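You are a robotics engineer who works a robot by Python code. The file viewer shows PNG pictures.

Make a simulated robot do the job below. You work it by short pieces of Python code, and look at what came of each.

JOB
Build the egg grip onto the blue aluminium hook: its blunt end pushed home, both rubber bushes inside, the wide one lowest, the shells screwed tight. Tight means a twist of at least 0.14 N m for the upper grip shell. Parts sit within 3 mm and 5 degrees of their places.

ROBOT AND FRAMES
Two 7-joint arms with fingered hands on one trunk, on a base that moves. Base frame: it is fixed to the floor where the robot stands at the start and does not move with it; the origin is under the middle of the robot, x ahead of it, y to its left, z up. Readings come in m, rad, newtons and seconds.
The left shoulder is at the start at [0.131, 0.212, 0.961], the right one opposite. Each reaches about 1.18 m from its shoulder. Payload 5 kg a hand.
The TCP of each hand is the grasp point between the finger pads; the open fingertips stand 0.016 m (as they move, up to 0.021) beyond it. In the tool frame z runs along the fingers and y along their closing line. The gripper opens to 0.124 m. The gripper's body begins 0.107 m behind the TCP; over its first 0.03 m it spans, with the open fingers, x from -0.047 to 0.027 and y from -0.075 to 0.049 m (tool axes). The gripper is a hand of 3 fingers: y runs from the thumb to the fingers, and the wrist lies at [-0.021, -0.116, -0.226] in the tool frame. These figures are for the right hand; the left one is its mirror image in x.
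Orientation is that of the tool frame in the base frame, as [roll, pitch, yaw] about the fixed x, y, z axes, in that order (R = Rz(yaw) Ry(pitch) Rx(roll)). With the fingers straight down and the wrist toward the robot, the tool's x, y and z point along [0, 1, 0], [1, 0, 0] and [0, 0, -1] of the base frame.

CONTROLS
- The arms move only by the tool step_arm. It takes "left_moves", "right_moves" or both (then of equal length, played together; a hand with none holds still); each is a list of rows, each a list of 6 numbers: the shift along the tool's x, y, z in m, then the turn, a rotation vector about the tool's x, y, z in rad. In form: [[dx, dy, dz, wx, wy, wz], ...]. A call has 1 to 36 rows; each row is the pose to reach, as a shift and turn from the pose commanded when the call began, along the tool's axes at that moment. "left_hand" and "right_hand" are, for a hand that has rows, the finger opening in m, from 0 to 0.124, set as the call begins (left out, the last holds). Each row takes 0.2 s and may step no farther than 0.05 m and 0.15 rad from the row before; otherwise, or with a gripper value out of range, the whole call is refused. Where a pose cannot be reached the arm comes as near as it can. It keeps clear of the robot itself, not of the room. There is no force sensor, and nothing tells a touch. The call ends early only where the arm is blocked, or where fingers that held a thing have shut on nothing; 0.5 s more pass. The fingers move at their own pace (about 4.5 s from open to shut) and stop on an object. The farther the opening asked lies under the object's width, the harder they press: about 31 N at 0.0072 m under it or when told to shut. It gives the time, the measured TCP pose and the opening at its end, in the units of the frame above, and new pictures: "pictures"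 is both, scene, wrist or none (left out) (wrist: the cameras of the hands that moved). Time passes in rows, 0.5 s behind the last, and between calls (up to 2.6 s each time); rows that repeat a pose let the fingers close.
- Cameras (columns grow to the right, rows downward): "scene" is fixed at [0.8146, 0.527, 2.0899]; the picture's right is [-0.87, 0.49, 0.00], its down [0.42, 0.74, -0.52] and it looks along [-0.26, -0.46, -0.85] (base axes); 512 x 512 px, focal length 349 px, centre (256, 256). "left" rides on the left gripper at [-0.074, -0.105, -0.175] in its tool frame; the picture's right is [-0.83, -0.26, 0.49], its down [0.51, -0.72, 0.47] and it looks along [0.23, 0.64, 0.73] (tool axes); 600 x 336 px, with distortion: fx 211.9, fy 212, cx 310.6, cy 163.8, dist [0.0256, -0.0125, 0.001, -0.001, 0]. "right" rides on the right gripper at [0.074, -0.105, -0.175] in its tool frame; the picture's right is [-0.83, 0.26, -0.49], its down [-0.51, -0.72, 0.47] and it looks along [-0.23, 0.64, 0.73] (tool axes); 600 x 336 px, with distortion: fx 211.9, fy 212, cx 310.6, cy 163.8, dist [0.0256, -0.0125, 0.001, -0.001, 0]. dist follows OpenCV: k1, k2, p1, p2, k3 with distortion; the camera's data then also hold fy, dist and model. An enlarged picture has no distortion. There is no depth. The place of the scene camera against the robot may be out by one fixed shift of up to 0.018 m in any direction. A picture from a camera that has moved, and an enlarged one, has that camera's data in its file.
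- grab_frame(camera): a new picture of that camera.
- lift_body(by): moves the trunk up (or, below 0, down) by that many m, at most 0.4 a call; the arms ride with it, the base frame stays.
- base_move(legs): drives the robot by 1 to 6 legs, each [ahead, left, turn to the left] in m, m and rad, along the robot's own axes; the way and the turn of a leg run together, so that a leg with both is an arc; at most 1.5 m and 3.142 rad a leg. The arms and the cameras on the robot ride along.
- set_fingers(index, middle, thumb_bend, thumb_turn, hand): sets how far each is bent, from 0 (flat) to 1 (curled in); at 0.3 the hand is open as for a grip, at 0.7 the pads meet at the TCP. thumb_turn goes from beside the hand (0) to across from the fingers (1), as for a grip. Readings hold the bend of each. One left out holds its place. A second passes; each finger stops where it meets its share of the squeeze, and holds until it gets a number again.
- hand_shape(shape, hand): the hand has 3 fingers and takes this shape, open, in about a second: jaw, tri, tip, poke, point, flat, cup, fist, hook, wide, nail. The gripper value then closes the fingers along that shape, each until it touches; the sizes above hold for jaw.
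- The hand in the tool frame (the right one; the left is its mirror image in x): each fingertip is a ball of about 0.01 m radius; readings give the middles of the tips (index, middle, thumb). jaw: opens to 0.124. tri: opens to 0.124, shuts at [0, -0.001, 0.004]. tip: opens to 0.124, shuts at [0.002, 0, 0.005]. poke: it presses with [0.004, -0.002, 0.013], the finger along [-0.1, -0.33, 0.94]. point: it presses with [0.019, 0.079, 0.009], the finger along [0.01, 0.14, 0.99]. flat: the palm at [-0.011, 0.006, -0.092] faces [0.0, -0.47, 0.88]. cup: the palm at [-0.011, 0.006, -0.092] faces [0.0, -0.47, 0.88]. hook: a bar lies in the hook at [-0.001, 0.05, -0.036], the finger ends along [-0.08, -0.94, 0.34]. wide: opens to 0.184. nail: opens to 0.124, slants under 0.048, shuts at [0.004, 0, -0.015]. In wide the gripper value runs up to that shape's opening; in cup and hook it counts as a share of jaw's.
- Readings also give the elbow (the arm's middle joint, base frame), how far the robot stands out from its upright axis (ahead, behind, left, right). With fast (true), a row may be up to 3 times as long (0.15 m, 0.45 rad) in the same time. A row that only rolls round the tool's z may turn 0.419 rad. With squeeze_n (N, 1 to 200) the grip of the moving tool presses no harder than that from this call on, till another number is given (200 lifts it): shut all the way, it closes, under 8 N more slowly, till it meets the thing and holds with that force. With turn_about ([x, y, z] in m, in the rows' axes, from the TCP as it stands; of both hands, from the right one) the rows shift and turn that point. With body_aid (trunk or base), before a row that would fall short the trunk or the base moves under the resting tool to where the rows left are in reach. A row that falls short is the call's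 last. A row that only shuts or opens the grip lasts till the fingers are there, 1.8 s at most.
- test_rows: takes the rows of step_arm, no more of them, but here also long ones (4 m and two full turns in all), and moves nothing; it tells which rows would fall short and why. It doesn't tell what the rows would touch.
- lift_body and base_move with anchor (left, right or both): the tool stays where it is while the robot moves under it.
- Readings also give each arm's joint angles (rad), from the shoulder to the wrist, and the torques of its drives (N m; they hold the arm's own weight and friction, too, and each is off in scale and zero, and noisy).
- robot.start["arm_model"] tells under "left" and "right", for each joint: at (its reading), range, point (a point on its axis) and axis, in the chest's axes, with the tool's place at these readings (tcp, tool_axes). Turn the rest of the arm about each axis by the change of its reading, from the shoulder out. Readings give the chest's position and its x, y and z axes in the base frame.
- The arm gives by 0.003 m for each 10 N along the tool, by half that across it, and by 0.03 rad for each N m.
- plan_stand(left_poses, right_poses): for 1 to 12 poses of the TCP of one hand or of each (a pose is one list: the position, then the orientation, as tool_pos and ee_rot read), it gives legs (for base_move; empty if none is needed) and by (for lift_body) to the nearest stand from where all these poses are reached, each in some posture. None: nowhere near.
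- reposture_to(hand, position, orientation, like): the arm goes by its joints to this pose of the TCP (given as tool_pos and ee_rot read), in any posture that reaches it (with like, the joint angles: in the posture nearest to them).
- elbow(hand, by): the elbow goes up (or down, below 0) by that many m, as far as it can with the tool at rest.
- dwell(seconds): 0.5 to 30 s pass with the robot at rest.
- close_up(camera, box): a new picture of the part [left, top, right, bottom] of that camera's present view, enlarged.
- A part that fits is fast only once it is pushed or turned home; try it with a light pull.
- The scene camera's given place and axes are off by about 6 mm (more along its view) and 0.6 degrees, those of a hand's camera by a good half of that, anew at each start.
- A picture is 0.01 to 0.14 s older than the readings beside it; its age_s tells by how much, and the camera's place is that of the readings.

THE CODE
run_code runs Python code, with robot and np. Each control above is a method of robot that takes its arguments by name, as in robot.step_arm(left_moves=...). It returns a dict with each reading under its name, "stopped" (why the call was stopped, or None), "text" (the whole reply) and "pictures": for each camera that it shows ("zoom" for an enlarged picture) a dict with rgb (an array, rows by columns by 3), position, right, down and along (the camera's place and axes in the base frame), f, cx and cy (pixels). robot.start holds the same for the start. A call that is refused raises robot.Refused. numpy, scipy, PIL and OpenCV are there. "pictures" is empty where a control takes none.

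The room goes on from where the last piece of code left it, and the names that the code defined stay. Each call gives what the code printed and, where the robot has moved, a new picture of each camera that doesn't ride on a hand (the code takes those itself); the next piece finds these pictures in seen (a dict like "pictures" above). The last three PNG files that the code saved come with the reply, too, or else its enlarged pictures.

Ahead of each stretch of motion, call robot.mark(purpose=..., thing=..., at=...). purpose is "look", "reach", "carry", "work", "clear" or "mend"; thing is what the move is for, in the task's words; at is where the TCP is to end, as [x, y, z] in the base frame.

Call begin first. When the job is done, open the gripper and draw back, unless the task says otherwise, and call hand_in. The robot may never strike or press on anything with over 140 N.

Request:
begin()

```text
The code runs in /workdir/runs/start0.
clock: 0.0
left_tool_pos: [0.6401, 0.2005, 1.0225]
left_ee_rot: [3.141, 0.0, 1.572]
left_finger_gap: 0.1237
left_shape: jaw
left_bend: [0.3, 0.3, 0.3, 0.97]
left_fingertips: [[-0.0083, 0.0705, 0.004], [0.0159, 0.071, 0.0054], [0.0004, -0.0721, 0.0019]]
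left_joint angles: [2.267, 0.873, -0.752, 2.189, 1.347, -2.011, 1.087]
left_joint torques: [36.32, -1.83, 19.29, -5.5, -0.51, 0.55, -0.29]
left_elbow: [0.4595, 0.5643, 0.9732]
right_tool_pos: [0.6353, -0.2786, 1.1291]
right_ee_rot: [-3.141, -0.001, 1.571]
right_finger_gap: 0.1236
right_shape: jaw
right_bend: [0.3, 0.3, 0.3, 0.97]
right_fingertips: [[0.0087, 0.0715, 0.0041], [-0.0155, 0.0722, 0.0054], [-0.0007, -0.0722, 0.0025]]
right_joint angles: [2.506, 0.976, -0.813, 1.997, -1.655, 2.011, -2.236]
right_joint torques: [25.82, -3.47, 14.11, -2.78, -0.53, -0.97, 0.31]
right_elbow: [0.4107, -0.5915, 1.0399]
trunk travel left (down, up): [-0.156, 0.408]
robot x, y, heading: [-0.0022, 0.0015, -0.002]
stands out: [0.735, 0.306, 0.655, 0.689]
chest position: [0.1158, 0.0006, 0.974]
chest axes: [[0.7379, 0.0, -0.6749], [0.0, 1.0, 0.0], [0.6749, 0.0, 0.7379]]
at 0 s; pictures: scene
```

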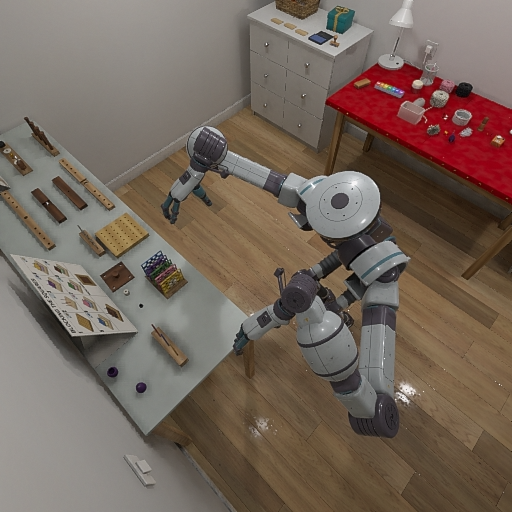

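```python
print(robot.start.keys())
print(robot.start['text'])
print(robot.start['arm_model'])
from PIL import Image
def save(p,name): Image.fromarray(np.asarray(p['rgb']).astype(np.uint8)).save(name)
r=robot.close_up(camera='scene',box=[0,200,256,456]); 
z1=r['pictures']['zoom']; print({k:v for k,v in z1.items() if k!='rgb'}, z1['rgb'].shape); save(z1,'a.png')
r=robot.close_up(camera='scene',box=[90,250,176,336]); z2=r['pictures']['zoom'];save(z2,'b.png')
r=robot.close_up(camera='scene',box=[100,315,196,411]); z3=r['pictures']['zoom'];save(z3,'c.png')
```

```text
dict_keys(['stopped', 'text', 'clock', 'left_tool_pos', 'left_ee_rot', 'left_finger_gap', 'left_shape', 'left_bend', 'left_fingertips', 'left_joint angles', 'left_joint torques', 'left_elbow', 'right_tool_pos', 'right_ee_rot', 'right_finger_gap', 'right_shape', 'right_bend', 'right_fingertips', 'right_joint angles', 'right_joint torques', 'right_elbow', 'trunk travel left (down, up)', 'robot x, y, heading', 'stands out', 'chest position', 'chest axes', 'pictures', 'arm_model'])
clock: 0.0
left_tool_pos: [0.6401, 0.2005, 1.0225]
left_ee_rot: [3.141, 0.0, 1.572]
left_finger_gap: 0.1237
left_shape: jaw
left_bend: [0.3, 0.3, 0.3, 0.97]
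left_fingertips: [[-0.0083, 0.0705, 0.004], [0.0159, 0.071, 0.0054], [0.0004, -0.0721, 0.0019]]
left_joint angles: [2.267, 0.873, -0.752, 2.189, 1.347, -2.011, 1.087]
left_joint torques: [36.32, -1.83, 19.29, -5.5, -0.51, 0.55, -0.29]
left_elbow: [0.4595, 0.5643, 0.9732]
right_tool_pos: [0.6353, -0.2786, 1.1291]
right_ee_rot: [-3.141, -0.001, 1.571]
right_finger_gap: 0.1236
right_shape: jaw
right_bend: [0.3, 0.3, 0.3, 0.97]
right_fingertips: [[0.0087, 0.0715, 0.0041], [-0.0155, 0.0722, 0.0054], [-0.0007, -0.0722, 0.0025]]
right_joint angles: [2.506, 0.976, -0.813, 1.997, -1.655, 2.011, -2.236]
right_joint torques: [25.82, -3.47, 14.11, -2.78, -0.53, -0.97, 0.31]
right_elbow: [0.4107, -0.5915, 1.0399]
trunk travel left (down, up): [-0.156, 0.408]
robot x, y, heading: [-0.0022, 0.0015, -0.002]
stands out: [0.735, 0.306, 0.655, 0.689]
chest position: [0.1158, 0.0006, 0.974]
chest axes: [[0.7379, 0.0, -0.6749], [0.0, 1.0, 0.0], [0.6749, 0.0, 0.7379]]
{'left': {'at': [2.26753, 0.87232, -0.75154, 2.18864, 1.34827, -2.0101, 1.08769], 'range': [[-1.15192, 2.96706], [-0.40143, 2.56563], [-2.56563, 2.56563], [0.03491, 2.51327], [-2.86234, 2.86234], [-2.00713, 2.00713], [-3.00197, 3.00197]], 'point': [[0.02, 0.1279, 0.0], [0.02, 0.2117, 0.0], [0.0908, 0.3216, 0.0592], [0.2535, 0.5623, 0.2296], [0.2183, 0.4623, 0.3297], [0.1159, 0.2216, 0.4772], [0.17, 0.2216, 0.4671]], 'axis': [[0.0, -1.0, 0.0], [-0.6417, 0.0, 0.7669], [-0.4932, -0.7658, -0.4127], [0.8673, -0.4699, -0.1646], [0.3411, 0.8015, -0.4911], [-0.1623, -0.4644, -0.8706], [-0.9831, 0.0, 0.1832]], 'slides': [False, False, False, False, False, False, False], 'tcp': [0.3535, 0.2003, 0.3889], 'tool_axes': [[0.0, 1.0, 0.0001], [0.738, -0.0001, 0.6748], [0.6748, 0.0, -0.738]]}, 'right': {'at': [2.50647, 0.97616, -0.81315, 1.99596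, -1.65492, 2.00992, -2.23594], 'range': [[-1.15192, 2.96706], [-0.40143, 2.56563], [-2.56563, 2.56563], [0.03491, 2.51327], [-2.86234, 2.86234], [-2.00713, 2.00713], [-3.00197, 3.00197]], 'point': [[0.02, -0.128, 0.0], [0.02, -0.2117, 0.0], [0.0677, -0.3306, 0.0647], [0.172, -0.5934, 0.2478], [0.1353, -0.5138, 0.3643], [0.0404, -0.2999, 0.5525], [0.0945, -0.2999, 0.5425]], 'axis': [[0.0, -1.0, 0.0], [0.805, 0.0, -0.5933], [0.3324, -0.8283, 0.451], [-0.9225, -0.385, -0.0273], [-0.3159, 0.7124, 0.6267], [-0.1435, 0.617, -0.7738], [0.9832, -0.0003, -0.1826]], 'slides': [False, False, False, False, False, False, False], 'tcp': [0.2781, -0.2786, 0.4644], 'tool_axes': [[0.0002, 1.0, -0.0002], [0.7375, 0.0, 0.6753], [0.6753, -0.0003, -0.7375]]}}
{'position': array([0.8146, 0.527 , 2.0899]), 'right': array([-0.8694,  0.494 ,  0.    ]), 'down': array([ 0.4206,  0.7402, -0.5246]), 'along': array([-0.2592, -0.4561, -0.8513]), 'f': 697.8, 'cx': 512.0, 'cy': 112.0, 'age_s': 0.023} (512, 512, 3)
at 0 s; pictures: a.png, b.png, c.png
```

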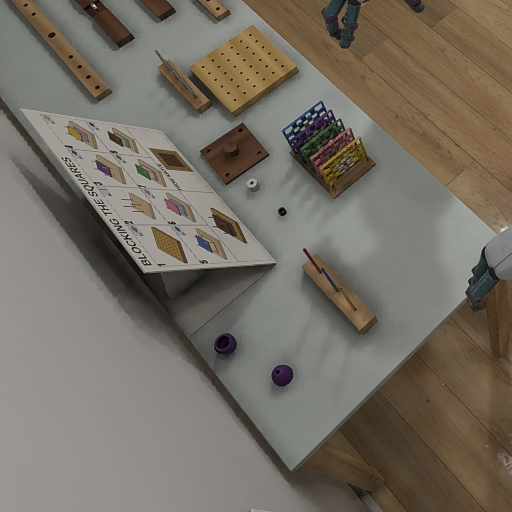

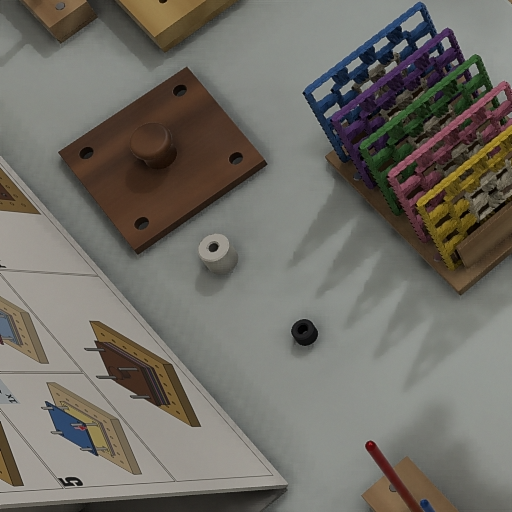

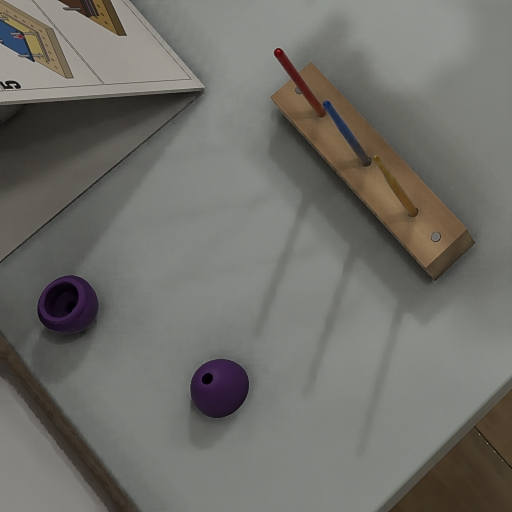

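```python
def zoom(cam,box,name=None):
    r=robot.close_up(camera=cam,box=[int(b) for b in box]); z=r['pictures']['zoom']
    if name: save(z,name)
    return z
zl=zoom('scene',[96,356,128,388],'a.png')
zu=zoom('scene',[125,372,157,404],'b.png')
zh=zoom('scene',[142,317,194,369],'c.png')
for z in (zl,zu,zh): print({k:v for k,v in z.items() if k!='rgb'}, z['rgb'].shape)
```

```text
{'position': array([0.8146, 0.527 , 2.0899]), 'right': array([-0.8694,  0.494 ,  0.    ]), 'down': array([ 0.4206,  0.7402, -0.5246]), 'along': array([-0.2592, -0.4561, -0.8513]), 'f': 5582.1, 'cx': 2560.0, 'cy': -1600.0, 'age_s': 0.023} (512, 512, 3)
{'position': array([0.8146, 0.527 , 2.0899]), 'right': array([-0.8694,  0.494 ,  0.    ]), 'down': array([ 0.4206,  0.7402, -0.5246]), 'along': array([-0.2592, -0.4561, -0.8513]), 'f': 5582.1, 'cx': 2096.0, 'cy': -1856.0, 'age_s': 0.023} (512, 512, 3)
{'position': array([0.8146, 0.527 , 2.0899]), 'right': array([-0.8694,  0.494 ,  0.    ]), 'down': array([ 0.4206,  0.7402, -0.5246]), 'along': array([-0.2592, -0.4561, -0.8513]), 'f': 3435.1, 'cx': 1122.5, 'cy': -600.6, 'age_s': 0.023} (512, 512, 3)
at 0 s; pictures: a.png, b.png, c.png
```

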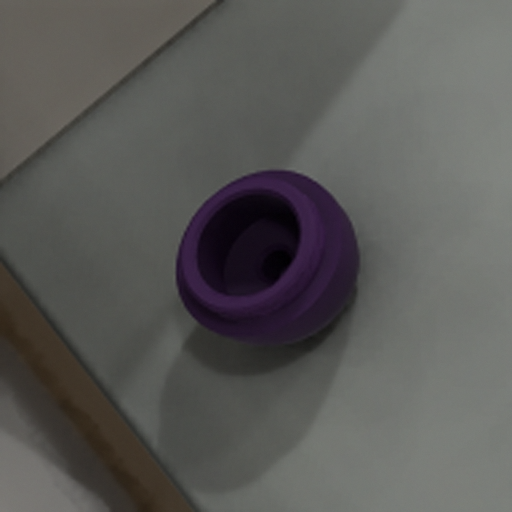

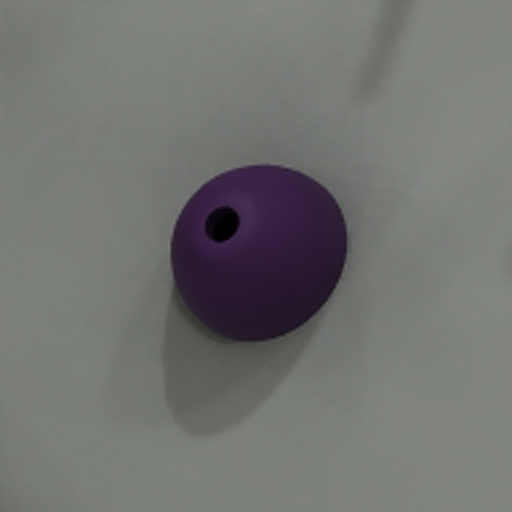

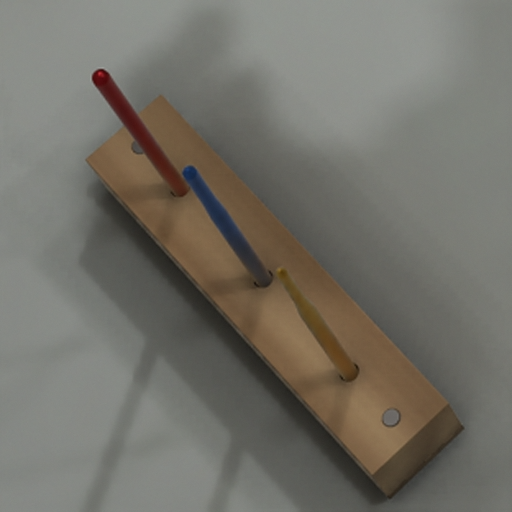

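```python
zb=zoom('scene',[116,280,152,316],'a.png')
z4=zoom('scene',[0,100,140,240],'b.png')
z5=zoom('scene',[0,230,140,370],'c.png')
```

```text
at 0 s; pictures: a.png, b.png, c.png
```

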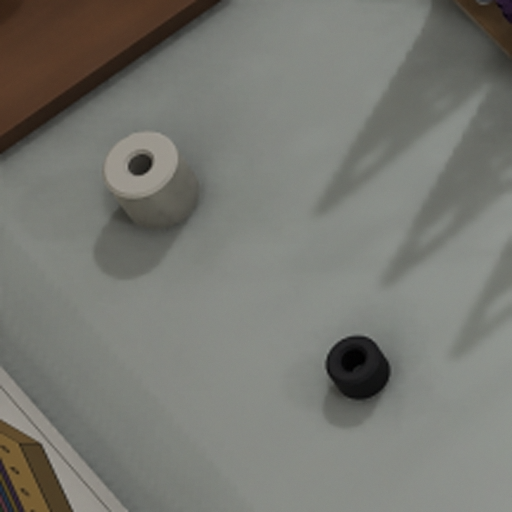

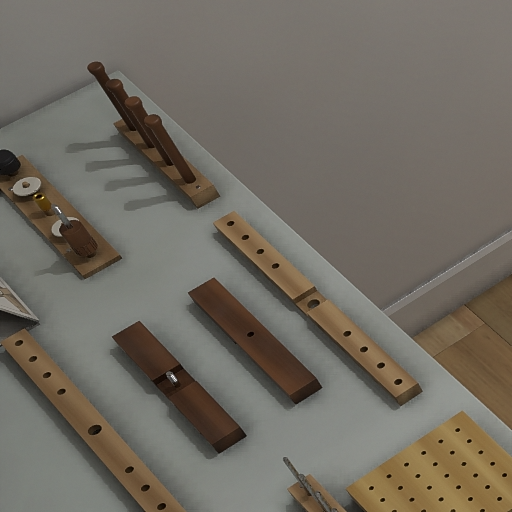

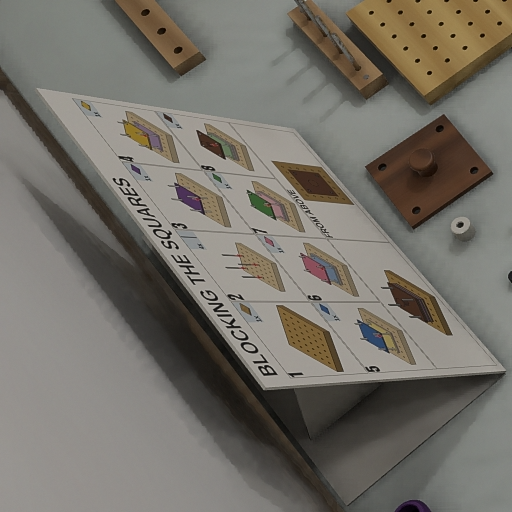

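```python
L0=robot.grab_frame(camera='left')['pictures']['left']; R0=robot.grab_frame(camera='right')['pictures']['right']
save(L0,'a.png'); save(R0,'b.png')
for z in (L0,R0): print({k:v for k,v in z.items() if k!='rgb'}, z['rgb'].shape)
```

```text
{'position': array([0.5335, 0.1289, 1.1979]), 'right': array([-0.2615, -0.8302, -0.4923]), 'down': array([-0.7216,  0.5069, -0.4716]), 'along': array([ 0.6411,  0.2319, -0.7316]), 'f': 211.9, 'cx': 310.6, 'cy': 163.8, 'fy': 212.0, 'dist': array([ 0.0256, -0.0125,  0.001 , -0.001 ,  0.    ]), 'model': 'radial', 'age_s': 0.047} (336, 600, 3)
{'position': array([ 0.5303, -0.2042,  1.3047]), 'right': array([ 0.2616, -0.8307,  0.4914]), 'down': array([-0.7218, -0.5064, -0.4718]), 'along': array([ 0.6407, -0.2313, -0.7322]), 'f': 211.9, 'cx': 310.6, 'cy': 163.8, 'fy': 212.0, 'dist': array([ 0.0256, -0.0125,  0.001 , -0.001 ,  0.    ]), 'model': 'radial', 'age_s': 0.046} (336, 600, 3)
at 0 s; pictures: a.png, b.png
```

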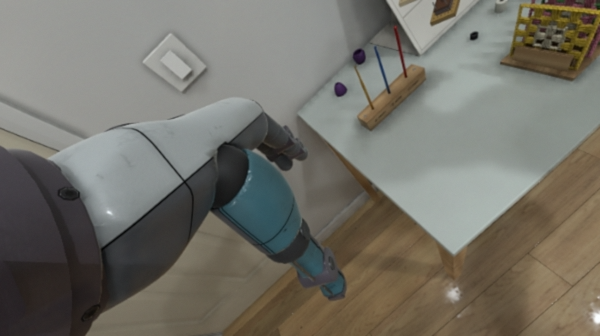

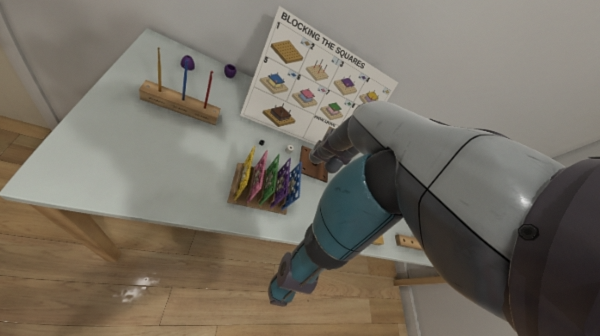

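```python
L1=zoom('left',[325,20,435,130],'a.png')
R1=zoom('right',[135,35,245,130],'b.png')
L2=zoom('left',[455,0,515,60],'c.png')
for z in (L1,R1,L2): print({k:v for k,v in z.items() if k!='rgb'}, z['rgb'].shape)
```

```text
{'position': array([0.5335, 0.1289, 1.1979]), 'right': array([-0.2615, -0.8302, -0.4923]), 'down': array([-0.7216,  0.5069, -0.4716]), 'along': array([ 0.6411,  0.2319, -0.7316]), 'f': 644.8, 'cx': 89.7, 'cy': 434.3, 'age_s': 0.047} (332, 600, 3)
{'position': array([ 0.5303, -0.2042,  1.3047]), 'right': array([ 0.2616, -0.8307,  0.4914]), 'down': array([-0.7218, -0.5064, -0.4718]), 'along': array([ 0.6407, -0.2313, -0.7322]), 'f': 746.2, 'cx': 719.2, 'cy': 449.8, 'age_s': 0.046} (332, 600, 3)
{'position': array([0.5335, 0.1289, 1.1979]), 'right': array([-0.2615, -0.8302, -0.4923]), 'down': array([-0.7216,  0.5069, -0.4716]), 'along': array([ 0.6411,  0.2319, -0.7316]), 'f': 1170.9, 'cx': -657.2, 'cy': 900.5, 'age_s': 0.047} (332, 600, 3)
at 0 s; pictures: a.png, b.png, c.png
```

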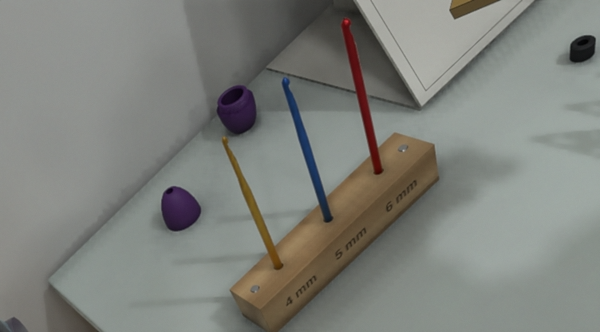

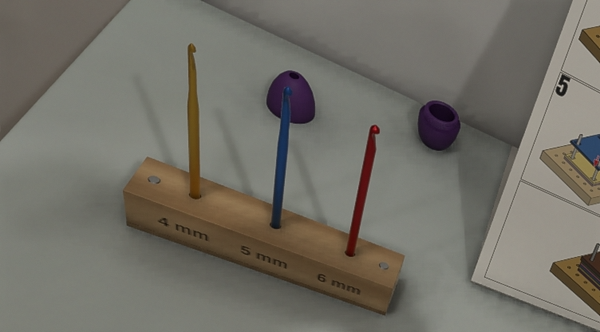

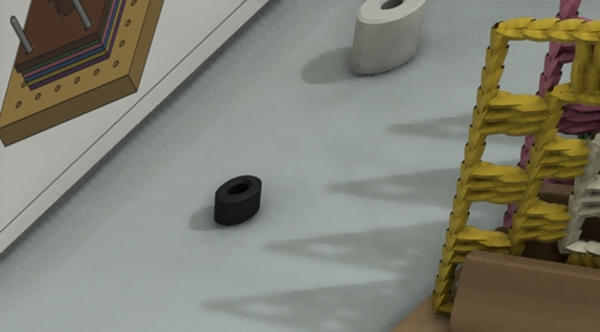

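```python
import cv2
from scipy.spatial.transform import Rotation as Rot
np.set_printoptions(precision=4,suppress=True,linewidth=160)
def ray(p,u,v):
    if 'dist' in p and p.get('dist') is not None:
        K=np.array([[p['f'],0,p['cx']],[0,p['fy'],p['cy']],[0,0,1.]])
        x,y=cv2.undistortPoints(np.array([[[u,v]]],float),K,np.array(p['dist']))[0,0]
    else: x=(u-p['cx'])/p['f'];y=(v-p['cy'])/p['f']
    d=x*np.array(p['right'])+y*np.array(p['down'])+np.array(p['along'])
    return np.array(p['position'],float),d/np.linalg.norm(d)
def proj(p,X):
    X=np.atleast_2d(X)-np.array(p['position']); c=np.stack([X@p['right'],X@p['down'],X@p['along']],1)
    if 'dist' in p and p.get('dist') is not None:
        K=np.array([[p['f'],0,p['cx']],[0,p['fy'],p['cy']],[0,0,1.]])
        return cv2.projectPoints(c,np.zeros(3),np.zeros(3),K,np.array(p['dist']))[0][:,0].squeeze()
    return np.stack([p['cx']+p['f']*c[:,0]/c[:,2],p['cy']+p['f']*c[:,1]/c[:,2]],1).squeeze()
def tri(obs):
    A=np.zeros((3,3));b=np.zeros(3);rs=[ray(*o) for o in obs]
    for o,d in rs:
        M=np.eye(3)-np.outer(d,d);A+=M;b+=M@o
    X=np.linalg.solve(A,b)
    return X,np.array([np.linalg.norm(np.cross(X-o,d)) for o,d in rs])
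def onz(p,u,v,z):
    o,d=ray(p,u,v);return o+d*(z-o[2])/d[2]
pts={
'blue top':[(L1,286,79),(R1,288,89),(zh,190,172)],
'blue base':[(L1,329,219),(R1,276,226),(zh,263,280)],
'red top':[(L1,346,20),(R1,375,127),(zh,100,76)],
'red base':[(L1,378,172),(R1,350,253),(zh,179,190)],
'yel top':[(L1,225,138),(R1,191,45),(zh,281,271)],
'yel base':[(L1,278,266),(R1,195,195),(zh,349,373)],
'screw1':[(L1,255,289),(R1,154,180),(zh,391,417)],
'screw2':[(L1,403,148),(R1,383,266),(zh,139,147)],
'upper top':[(L1,171,189),(R1,293,75),(zu,222,224)],
'lower top':[(L1,233,95),(R1,440,111),(zl,249,245)],
'black top':[(L2,239,187),(R0,262,141),(zb,353,360)],
'white top':[(L2,392,3),(R0,290.5,147),(zb,141,163)],
}
for k,o in pts.items(): print(k,*tri(o),'| hands only',*tri(o[:2]))
```

```text
blue top [0.9017 0.0191 0.954 ] [0.0074 0.0041 0.0108] | hands only [0.9004 0.0135 0.9586] [0.0013 0.0013]
blue base [0.9027 0.0193 0.8352] [0.0083 0.0034 0.0111] | hands only [0.9    0.0136 0.8423] [0.0016 0.0016]
red top [ 0.9153 -0.0281  0.9545] [0.007  0.0042 0.0103] | hands only [ 0.9142 -0.0331  0.9586] [0.0016 0.0016]
red base [ 0.9164 -0.0279  0.8356] [0.0077 0.0036 0.0106] | hands only [ 0.9143 -0.0329  0.8417] [0.0018 0.0018]
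yel top [0.8882 0.0672 0.9543] [0.0075 0.0037 0.0106] | hands only [0.8865 0.0612 0.9592] [0.0008 0.0008]
yel base [0.8891 0.0677 0.8357] [0.0084 0.0032 0.0112] | hands only [0.8866 0.0614 0.843 ] [0.0016 0.0016]
screw1 [0.8823 0.0903 0.8355] [0.0083 0.003  0.0109] | hands only [0.8796 0.0838 0.8431] [0.0012 0.0012]
screw2 [ 0.9226 -0.0509  0.8361] [0.008  0.0033 0.0104] | hands only [ 0.9193 -0.0557  0.843 ] [0.0022 0.0022]
upper top [1.0462 0.0994 0.8349] [0.0102 0.0026 0.0125] | hands only [1.0372 0.0911 0.8458] [0.0013 0.0013]
lower top [1.1111 0.0052 0.8362] [0.0098 0.0028 0.0121] | hands only [ 1.1013 -0.0011  0.8463] [0.0016 0.0016]
black top [ 0.9357 -0.1923  0.8168] [0.0073 0.0038 0.01  ] | hands only [ 0.9325 -0.1957  0.823 ] [0.0022 0.0022]
white top [ 0.9652 -0.2727  0.8272] [0.0067 0.0041 0.0093] | hands only [ 0.9622 -0.2755  0.8325] [0.0024 0.0024]
at 0 s; pictures: none, as the robot has not moved
```

```python
def up(z,box=None,s=3,gain=1.0,gamma=1.0):
    "crop + upscale, keeping camera data"
    im=np.asarray(z['rgb']).astype(np.uint8)
    if box is None: box=[0,0,im.shape[1],im.shape[0]]
    l,t,r,b=[int(v) for v in box]; l=max(l,0);t=max(t,0)
    o=cv2.resize(im[t:b,l:r],None,fx=s,fy=s,interpolation=cv2.INTER_CUBIC)
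    o=(np.clip((o/255.*gain),0,1)**gamma*255).astype(np.uint8)
    q=dict(z);q['rgb']=o;q['f']=z['f']*s;q['cx']=(z['cx']-l+0.5)*s-0.5;q['cy']=(z['cy']-t+0.5)*s-0.5
    if 'fy' in z:q['fy']=z['fy']*s
    return q
Ll=zoom('left',[340,46,378,67]); Lu=zoom('left',[321,79,359,100]); Rl=zoom('right',[211,61,249,82])
Ll=up(Ll,s=1.5,gamma=.6);Lu=up(Lu,s=1.5,gamma=.6);Rl=up(Rl,s=1.5,gamma=.6)
save(Ll,'a.png');save(Lu,'b.png');save(Rl,'c.png')
for z in (Ll,Lu,Rl): print(z['f'],z['cx'],z['cy'],z['rgb'].shape)
```

```text
4735.35 -627.05 2634.1000000000004 (498, 900, 3)
4735.35 -205.70000000000002 1905.3999999999999 (498, 900, 3)
4735.35 2236.75 2297.95 (498, 900, 3)
at 0 s; pictures: a.png, b.png, c.png
```

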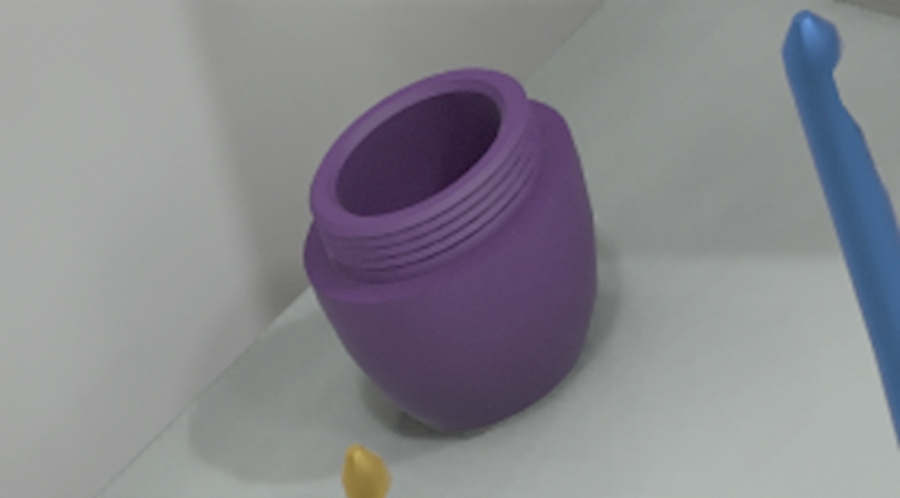

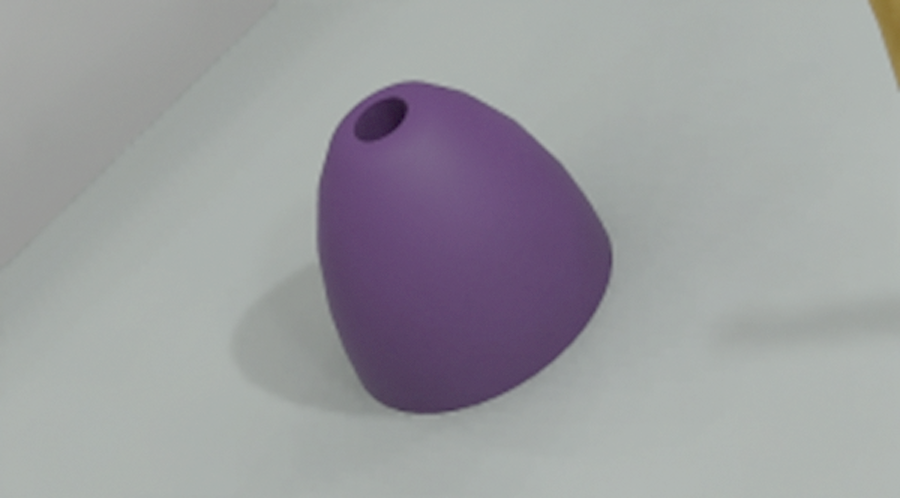

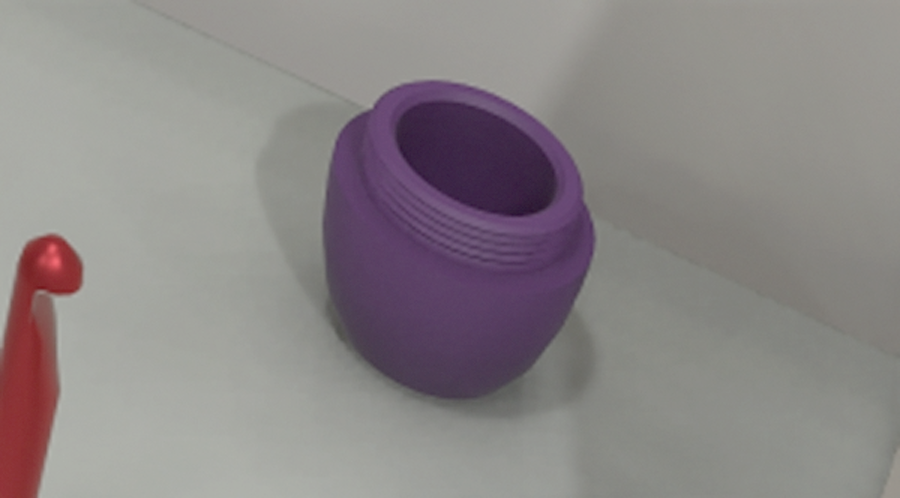

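```python
def grab(cam): return robot.grab_frame(camera=cam)['pictures'][cam]
def rectify(z,X,half,n=600,upv=(0,0,1),gamma=.65,asp=1.0):
    o=np.array(z['position'],float);a=np.array(X)-o;D=np.linalg.norm(a);a/=D
    r=np.cross(a,upv);r/=np.linalg.norm(r);d=np.cross(a,r)
    f=n/2/half*D; w=int(n*asp)
    q=dict(position=o,right=r,down=d,along=a,f=f,cx=w/2,cy=n/2)
    K1=np.array([[f,0,w/2],[0,f,n/2],[0,0,1]]);K0=np.array([[z['f'],0,z['cx']],[0,z['f'],z['cy']],[0,0,1]])
    R0_=np.stack([z['right'],z['down'],z['along']]);R1_=np.stack([r,d,a])
    H=K0@R0_@R1_.T@np.linalg.inv(K1)
    im=cv2.warpPerspective(np.asarray(z['rgb']).astype(np.uint8),H,(w,n),flags=cv2.INTER_CUBIC|cv2.WARP_INVERSE_MAP)
    q['rgb']=((im/255.)**gamma*255).astype(np.uint8);q['src']=z
    return q
def look(cam,X,half,n=600,full=None,asp=1.0,**k):
    p=full if full is not None else grab(cam)
    o=np.array(p['position'],float);a=np.array(X)-o;a/=np.linalg.norm(a)
    r=np.cross(a,k.get('upv',(0,0,1)));r/=np.linalg.norm(r);d=np.cross(a,r)
    c=proj(p,[X+half*(i*r*asp+j*d) for i in(-1,1) for j in(-1,1)])
    H,W=p['rgb'].shape[:2]
    l,t=c.min(0);rr,b=c.max(0)
    cxm,cym=(l+rr)/2,(t+b)/2; h=max(b-t,(rr-l)*H/W,10); w=h*W/H
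    box=[max(0,np.floor(cxm-w/2)),max(0,np.floor(cym-h/2)),min(W,np.ceil(cxm+w/2)),min(H,np.ceil(cym+h/2))]
    z=zoom(cam,box); z['cam']=cam
    q=rectify(z,X,half,n,asp=asp,**k); q['cam']=cam
    return q
def grid(q,step=50):
    im=q['rgb'].copy();H,W=im.shape[:2]
    for x in range(0,W,step):
        cv2.line(im,(x,0),(x,6),(255,255,0),1)
        if x%(2*step)==0:cv2.putText(im,str(x),(x+2,16),0,.35,(255,255,0),1)
    for y in range(0,H,step):
        cv2.line(im,(0,y),(6,y),(255,255,0),1)
        if y%(2*step)==0:cv2.putText(im,str(y),(8,y+4),0,.35,(255,255,0),1)
    return im
def mont(ims,name,cols=None):
    ims=[grid(i) if isinstance(i,dict) else i for i in ims]
    cols=cols or len(ims)
    while len(ims)%cols: ims.append(np.zeros_like(ims[0]))
    Image.fromarray(np.vstack([np.hstack(ims[i:i+cols]) for i in range(0,len(ims),cols)])).save(name)
S0=grab('scene')
F0={'left':L0,'right':R0,'scene':S0}
Xh=np.array([0.9002,0.0135,0.90])
hv=[look(c,Xh,0.06,n=900,full=F0[c],asp=0.3) for c in('left','right')]
hv2=[look(c,Xh+[0,0,.047],0.018,n=900,full=F0[c],asp=0.3) for c in('left','right')]
mont(hv+hv2,'a.png')
Xw=np.array([0.9622,-0.2755,0.822]);Xb=np.array([0.9325,-0.1957,0.817])
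bv=[look(c,X,0.025,n=500,full=F0[c]) for X in (Xw,Xb) for c in('left','right')]
mont(bv,'b.png',2)
Xl=np.array([1.1013,-0.0011,0.828]);Xu=np.array([1.0372,0.0911,0.826])
sv=[look(c,X,0.0333,n=500,full=F0[c]) for X in (Xl,Xu) for c in('left','right')]
mont(sv,'c.png',2)
```

```text
at 0 s; pictures: a.png, b.png, c.png
```

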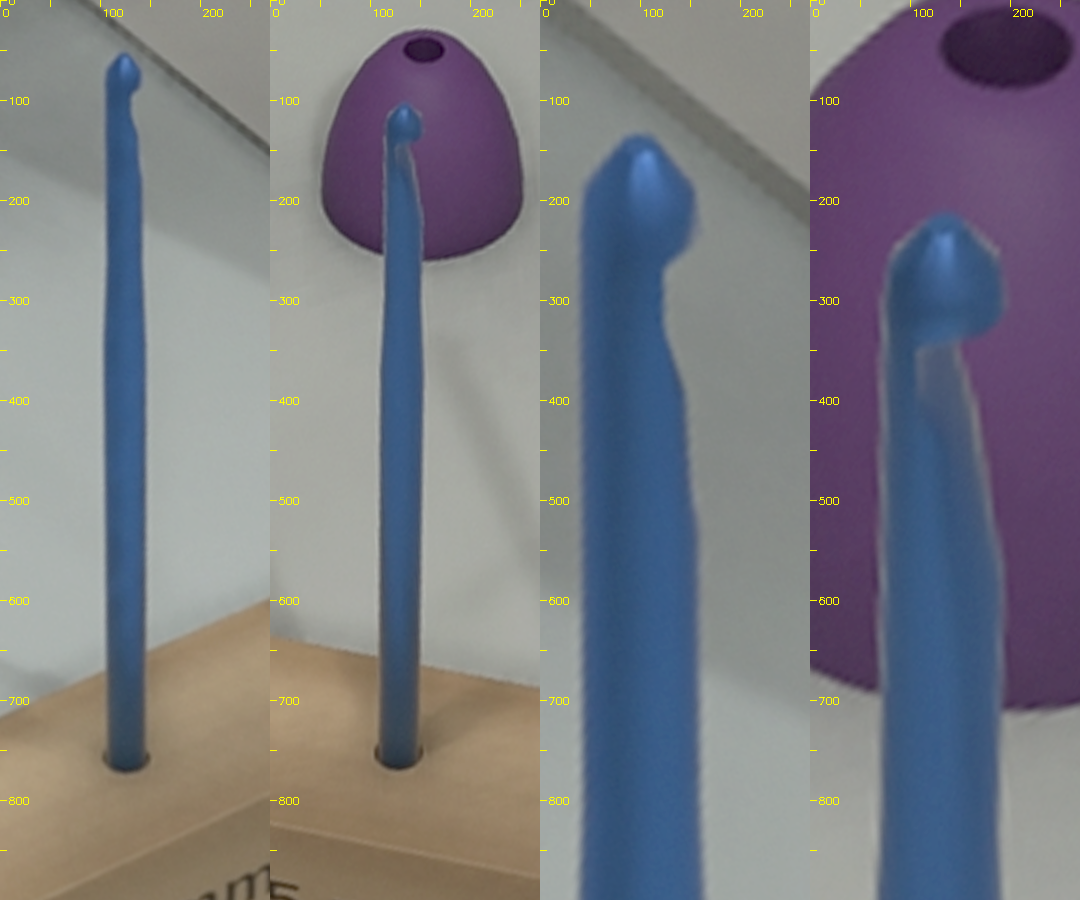

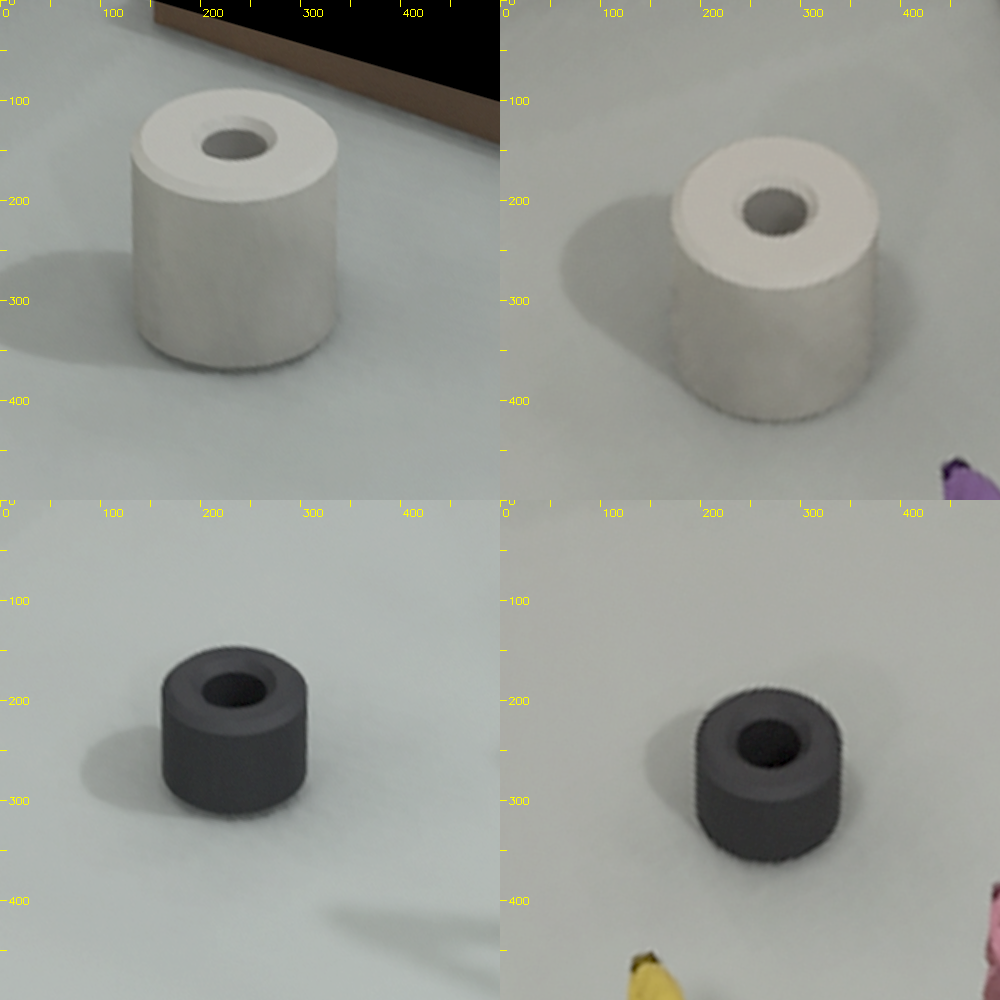

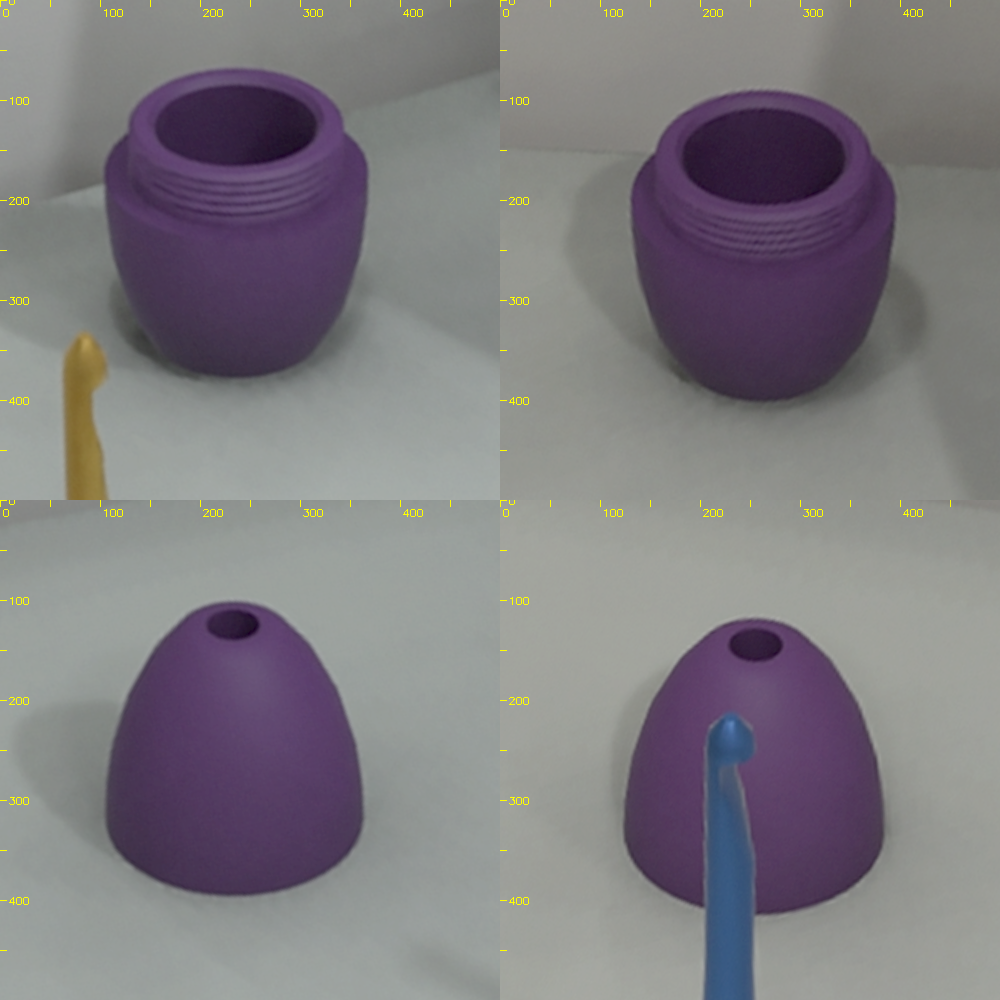

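```python
g={
'tab FL':tri([(L0,455,252),(R0,1,195)])[0],
'tab BL':tri([(L0,298,114),(R0,149,29)])[0],
'switch':tri([(L0,178,65),(S0,143,467)])[0],
'easel FL':tri([(L1,421,107),(R1,472,282)])[0],
'screw1':np.array([0.8796,0.0838,0.8431]),
'screw2':np.array([0.9193,-0.0557,0.843]),
}
print(g)
V={}
for k,X in g.items():
    for c in('left','right','scene'):
        uv=proj(F0[c],X);H,W=F0[c]['rgb'].shape[:2]
        if -5<uv[0]<W and -5<uv[1]<H: V[k,c]=look(c,X,0.07 if k=='switch' else 0.035,n=360,full=F0[c])
        else: V[k,c]=np.zeros((360,360,3),np.uint8)
ks=list(g)
mont([V[k,c] for k in ks[:3] for c in('left','right','scene')],'a.png',3)
mont([V[k,c] for k in ks[3:] for c in('left','right','scene')],'b.png',3)
zw=zoom('scene',[60,320,252,512]);zw=up(zw,s=2,gamma=.7);save(zw,'c.png')
```

```text
{'tab FL': array([0.583 , 0.0918, 0.8098]), 'tab BL': array([1.088 , 0.238 , 0.8026]), 'switch': array([1.0545, 0.3746, 1.0985]), 'easel FL': array([ 0.9814, -0.1046,  0.812 ]), 'screw1': array([0.8796, 0.0838, 0.8431]), 'screw2': array([ 0.9193, -0.0557,  0.843 ])}
at 0 s; pictures: a.png, b.png, c.png
```

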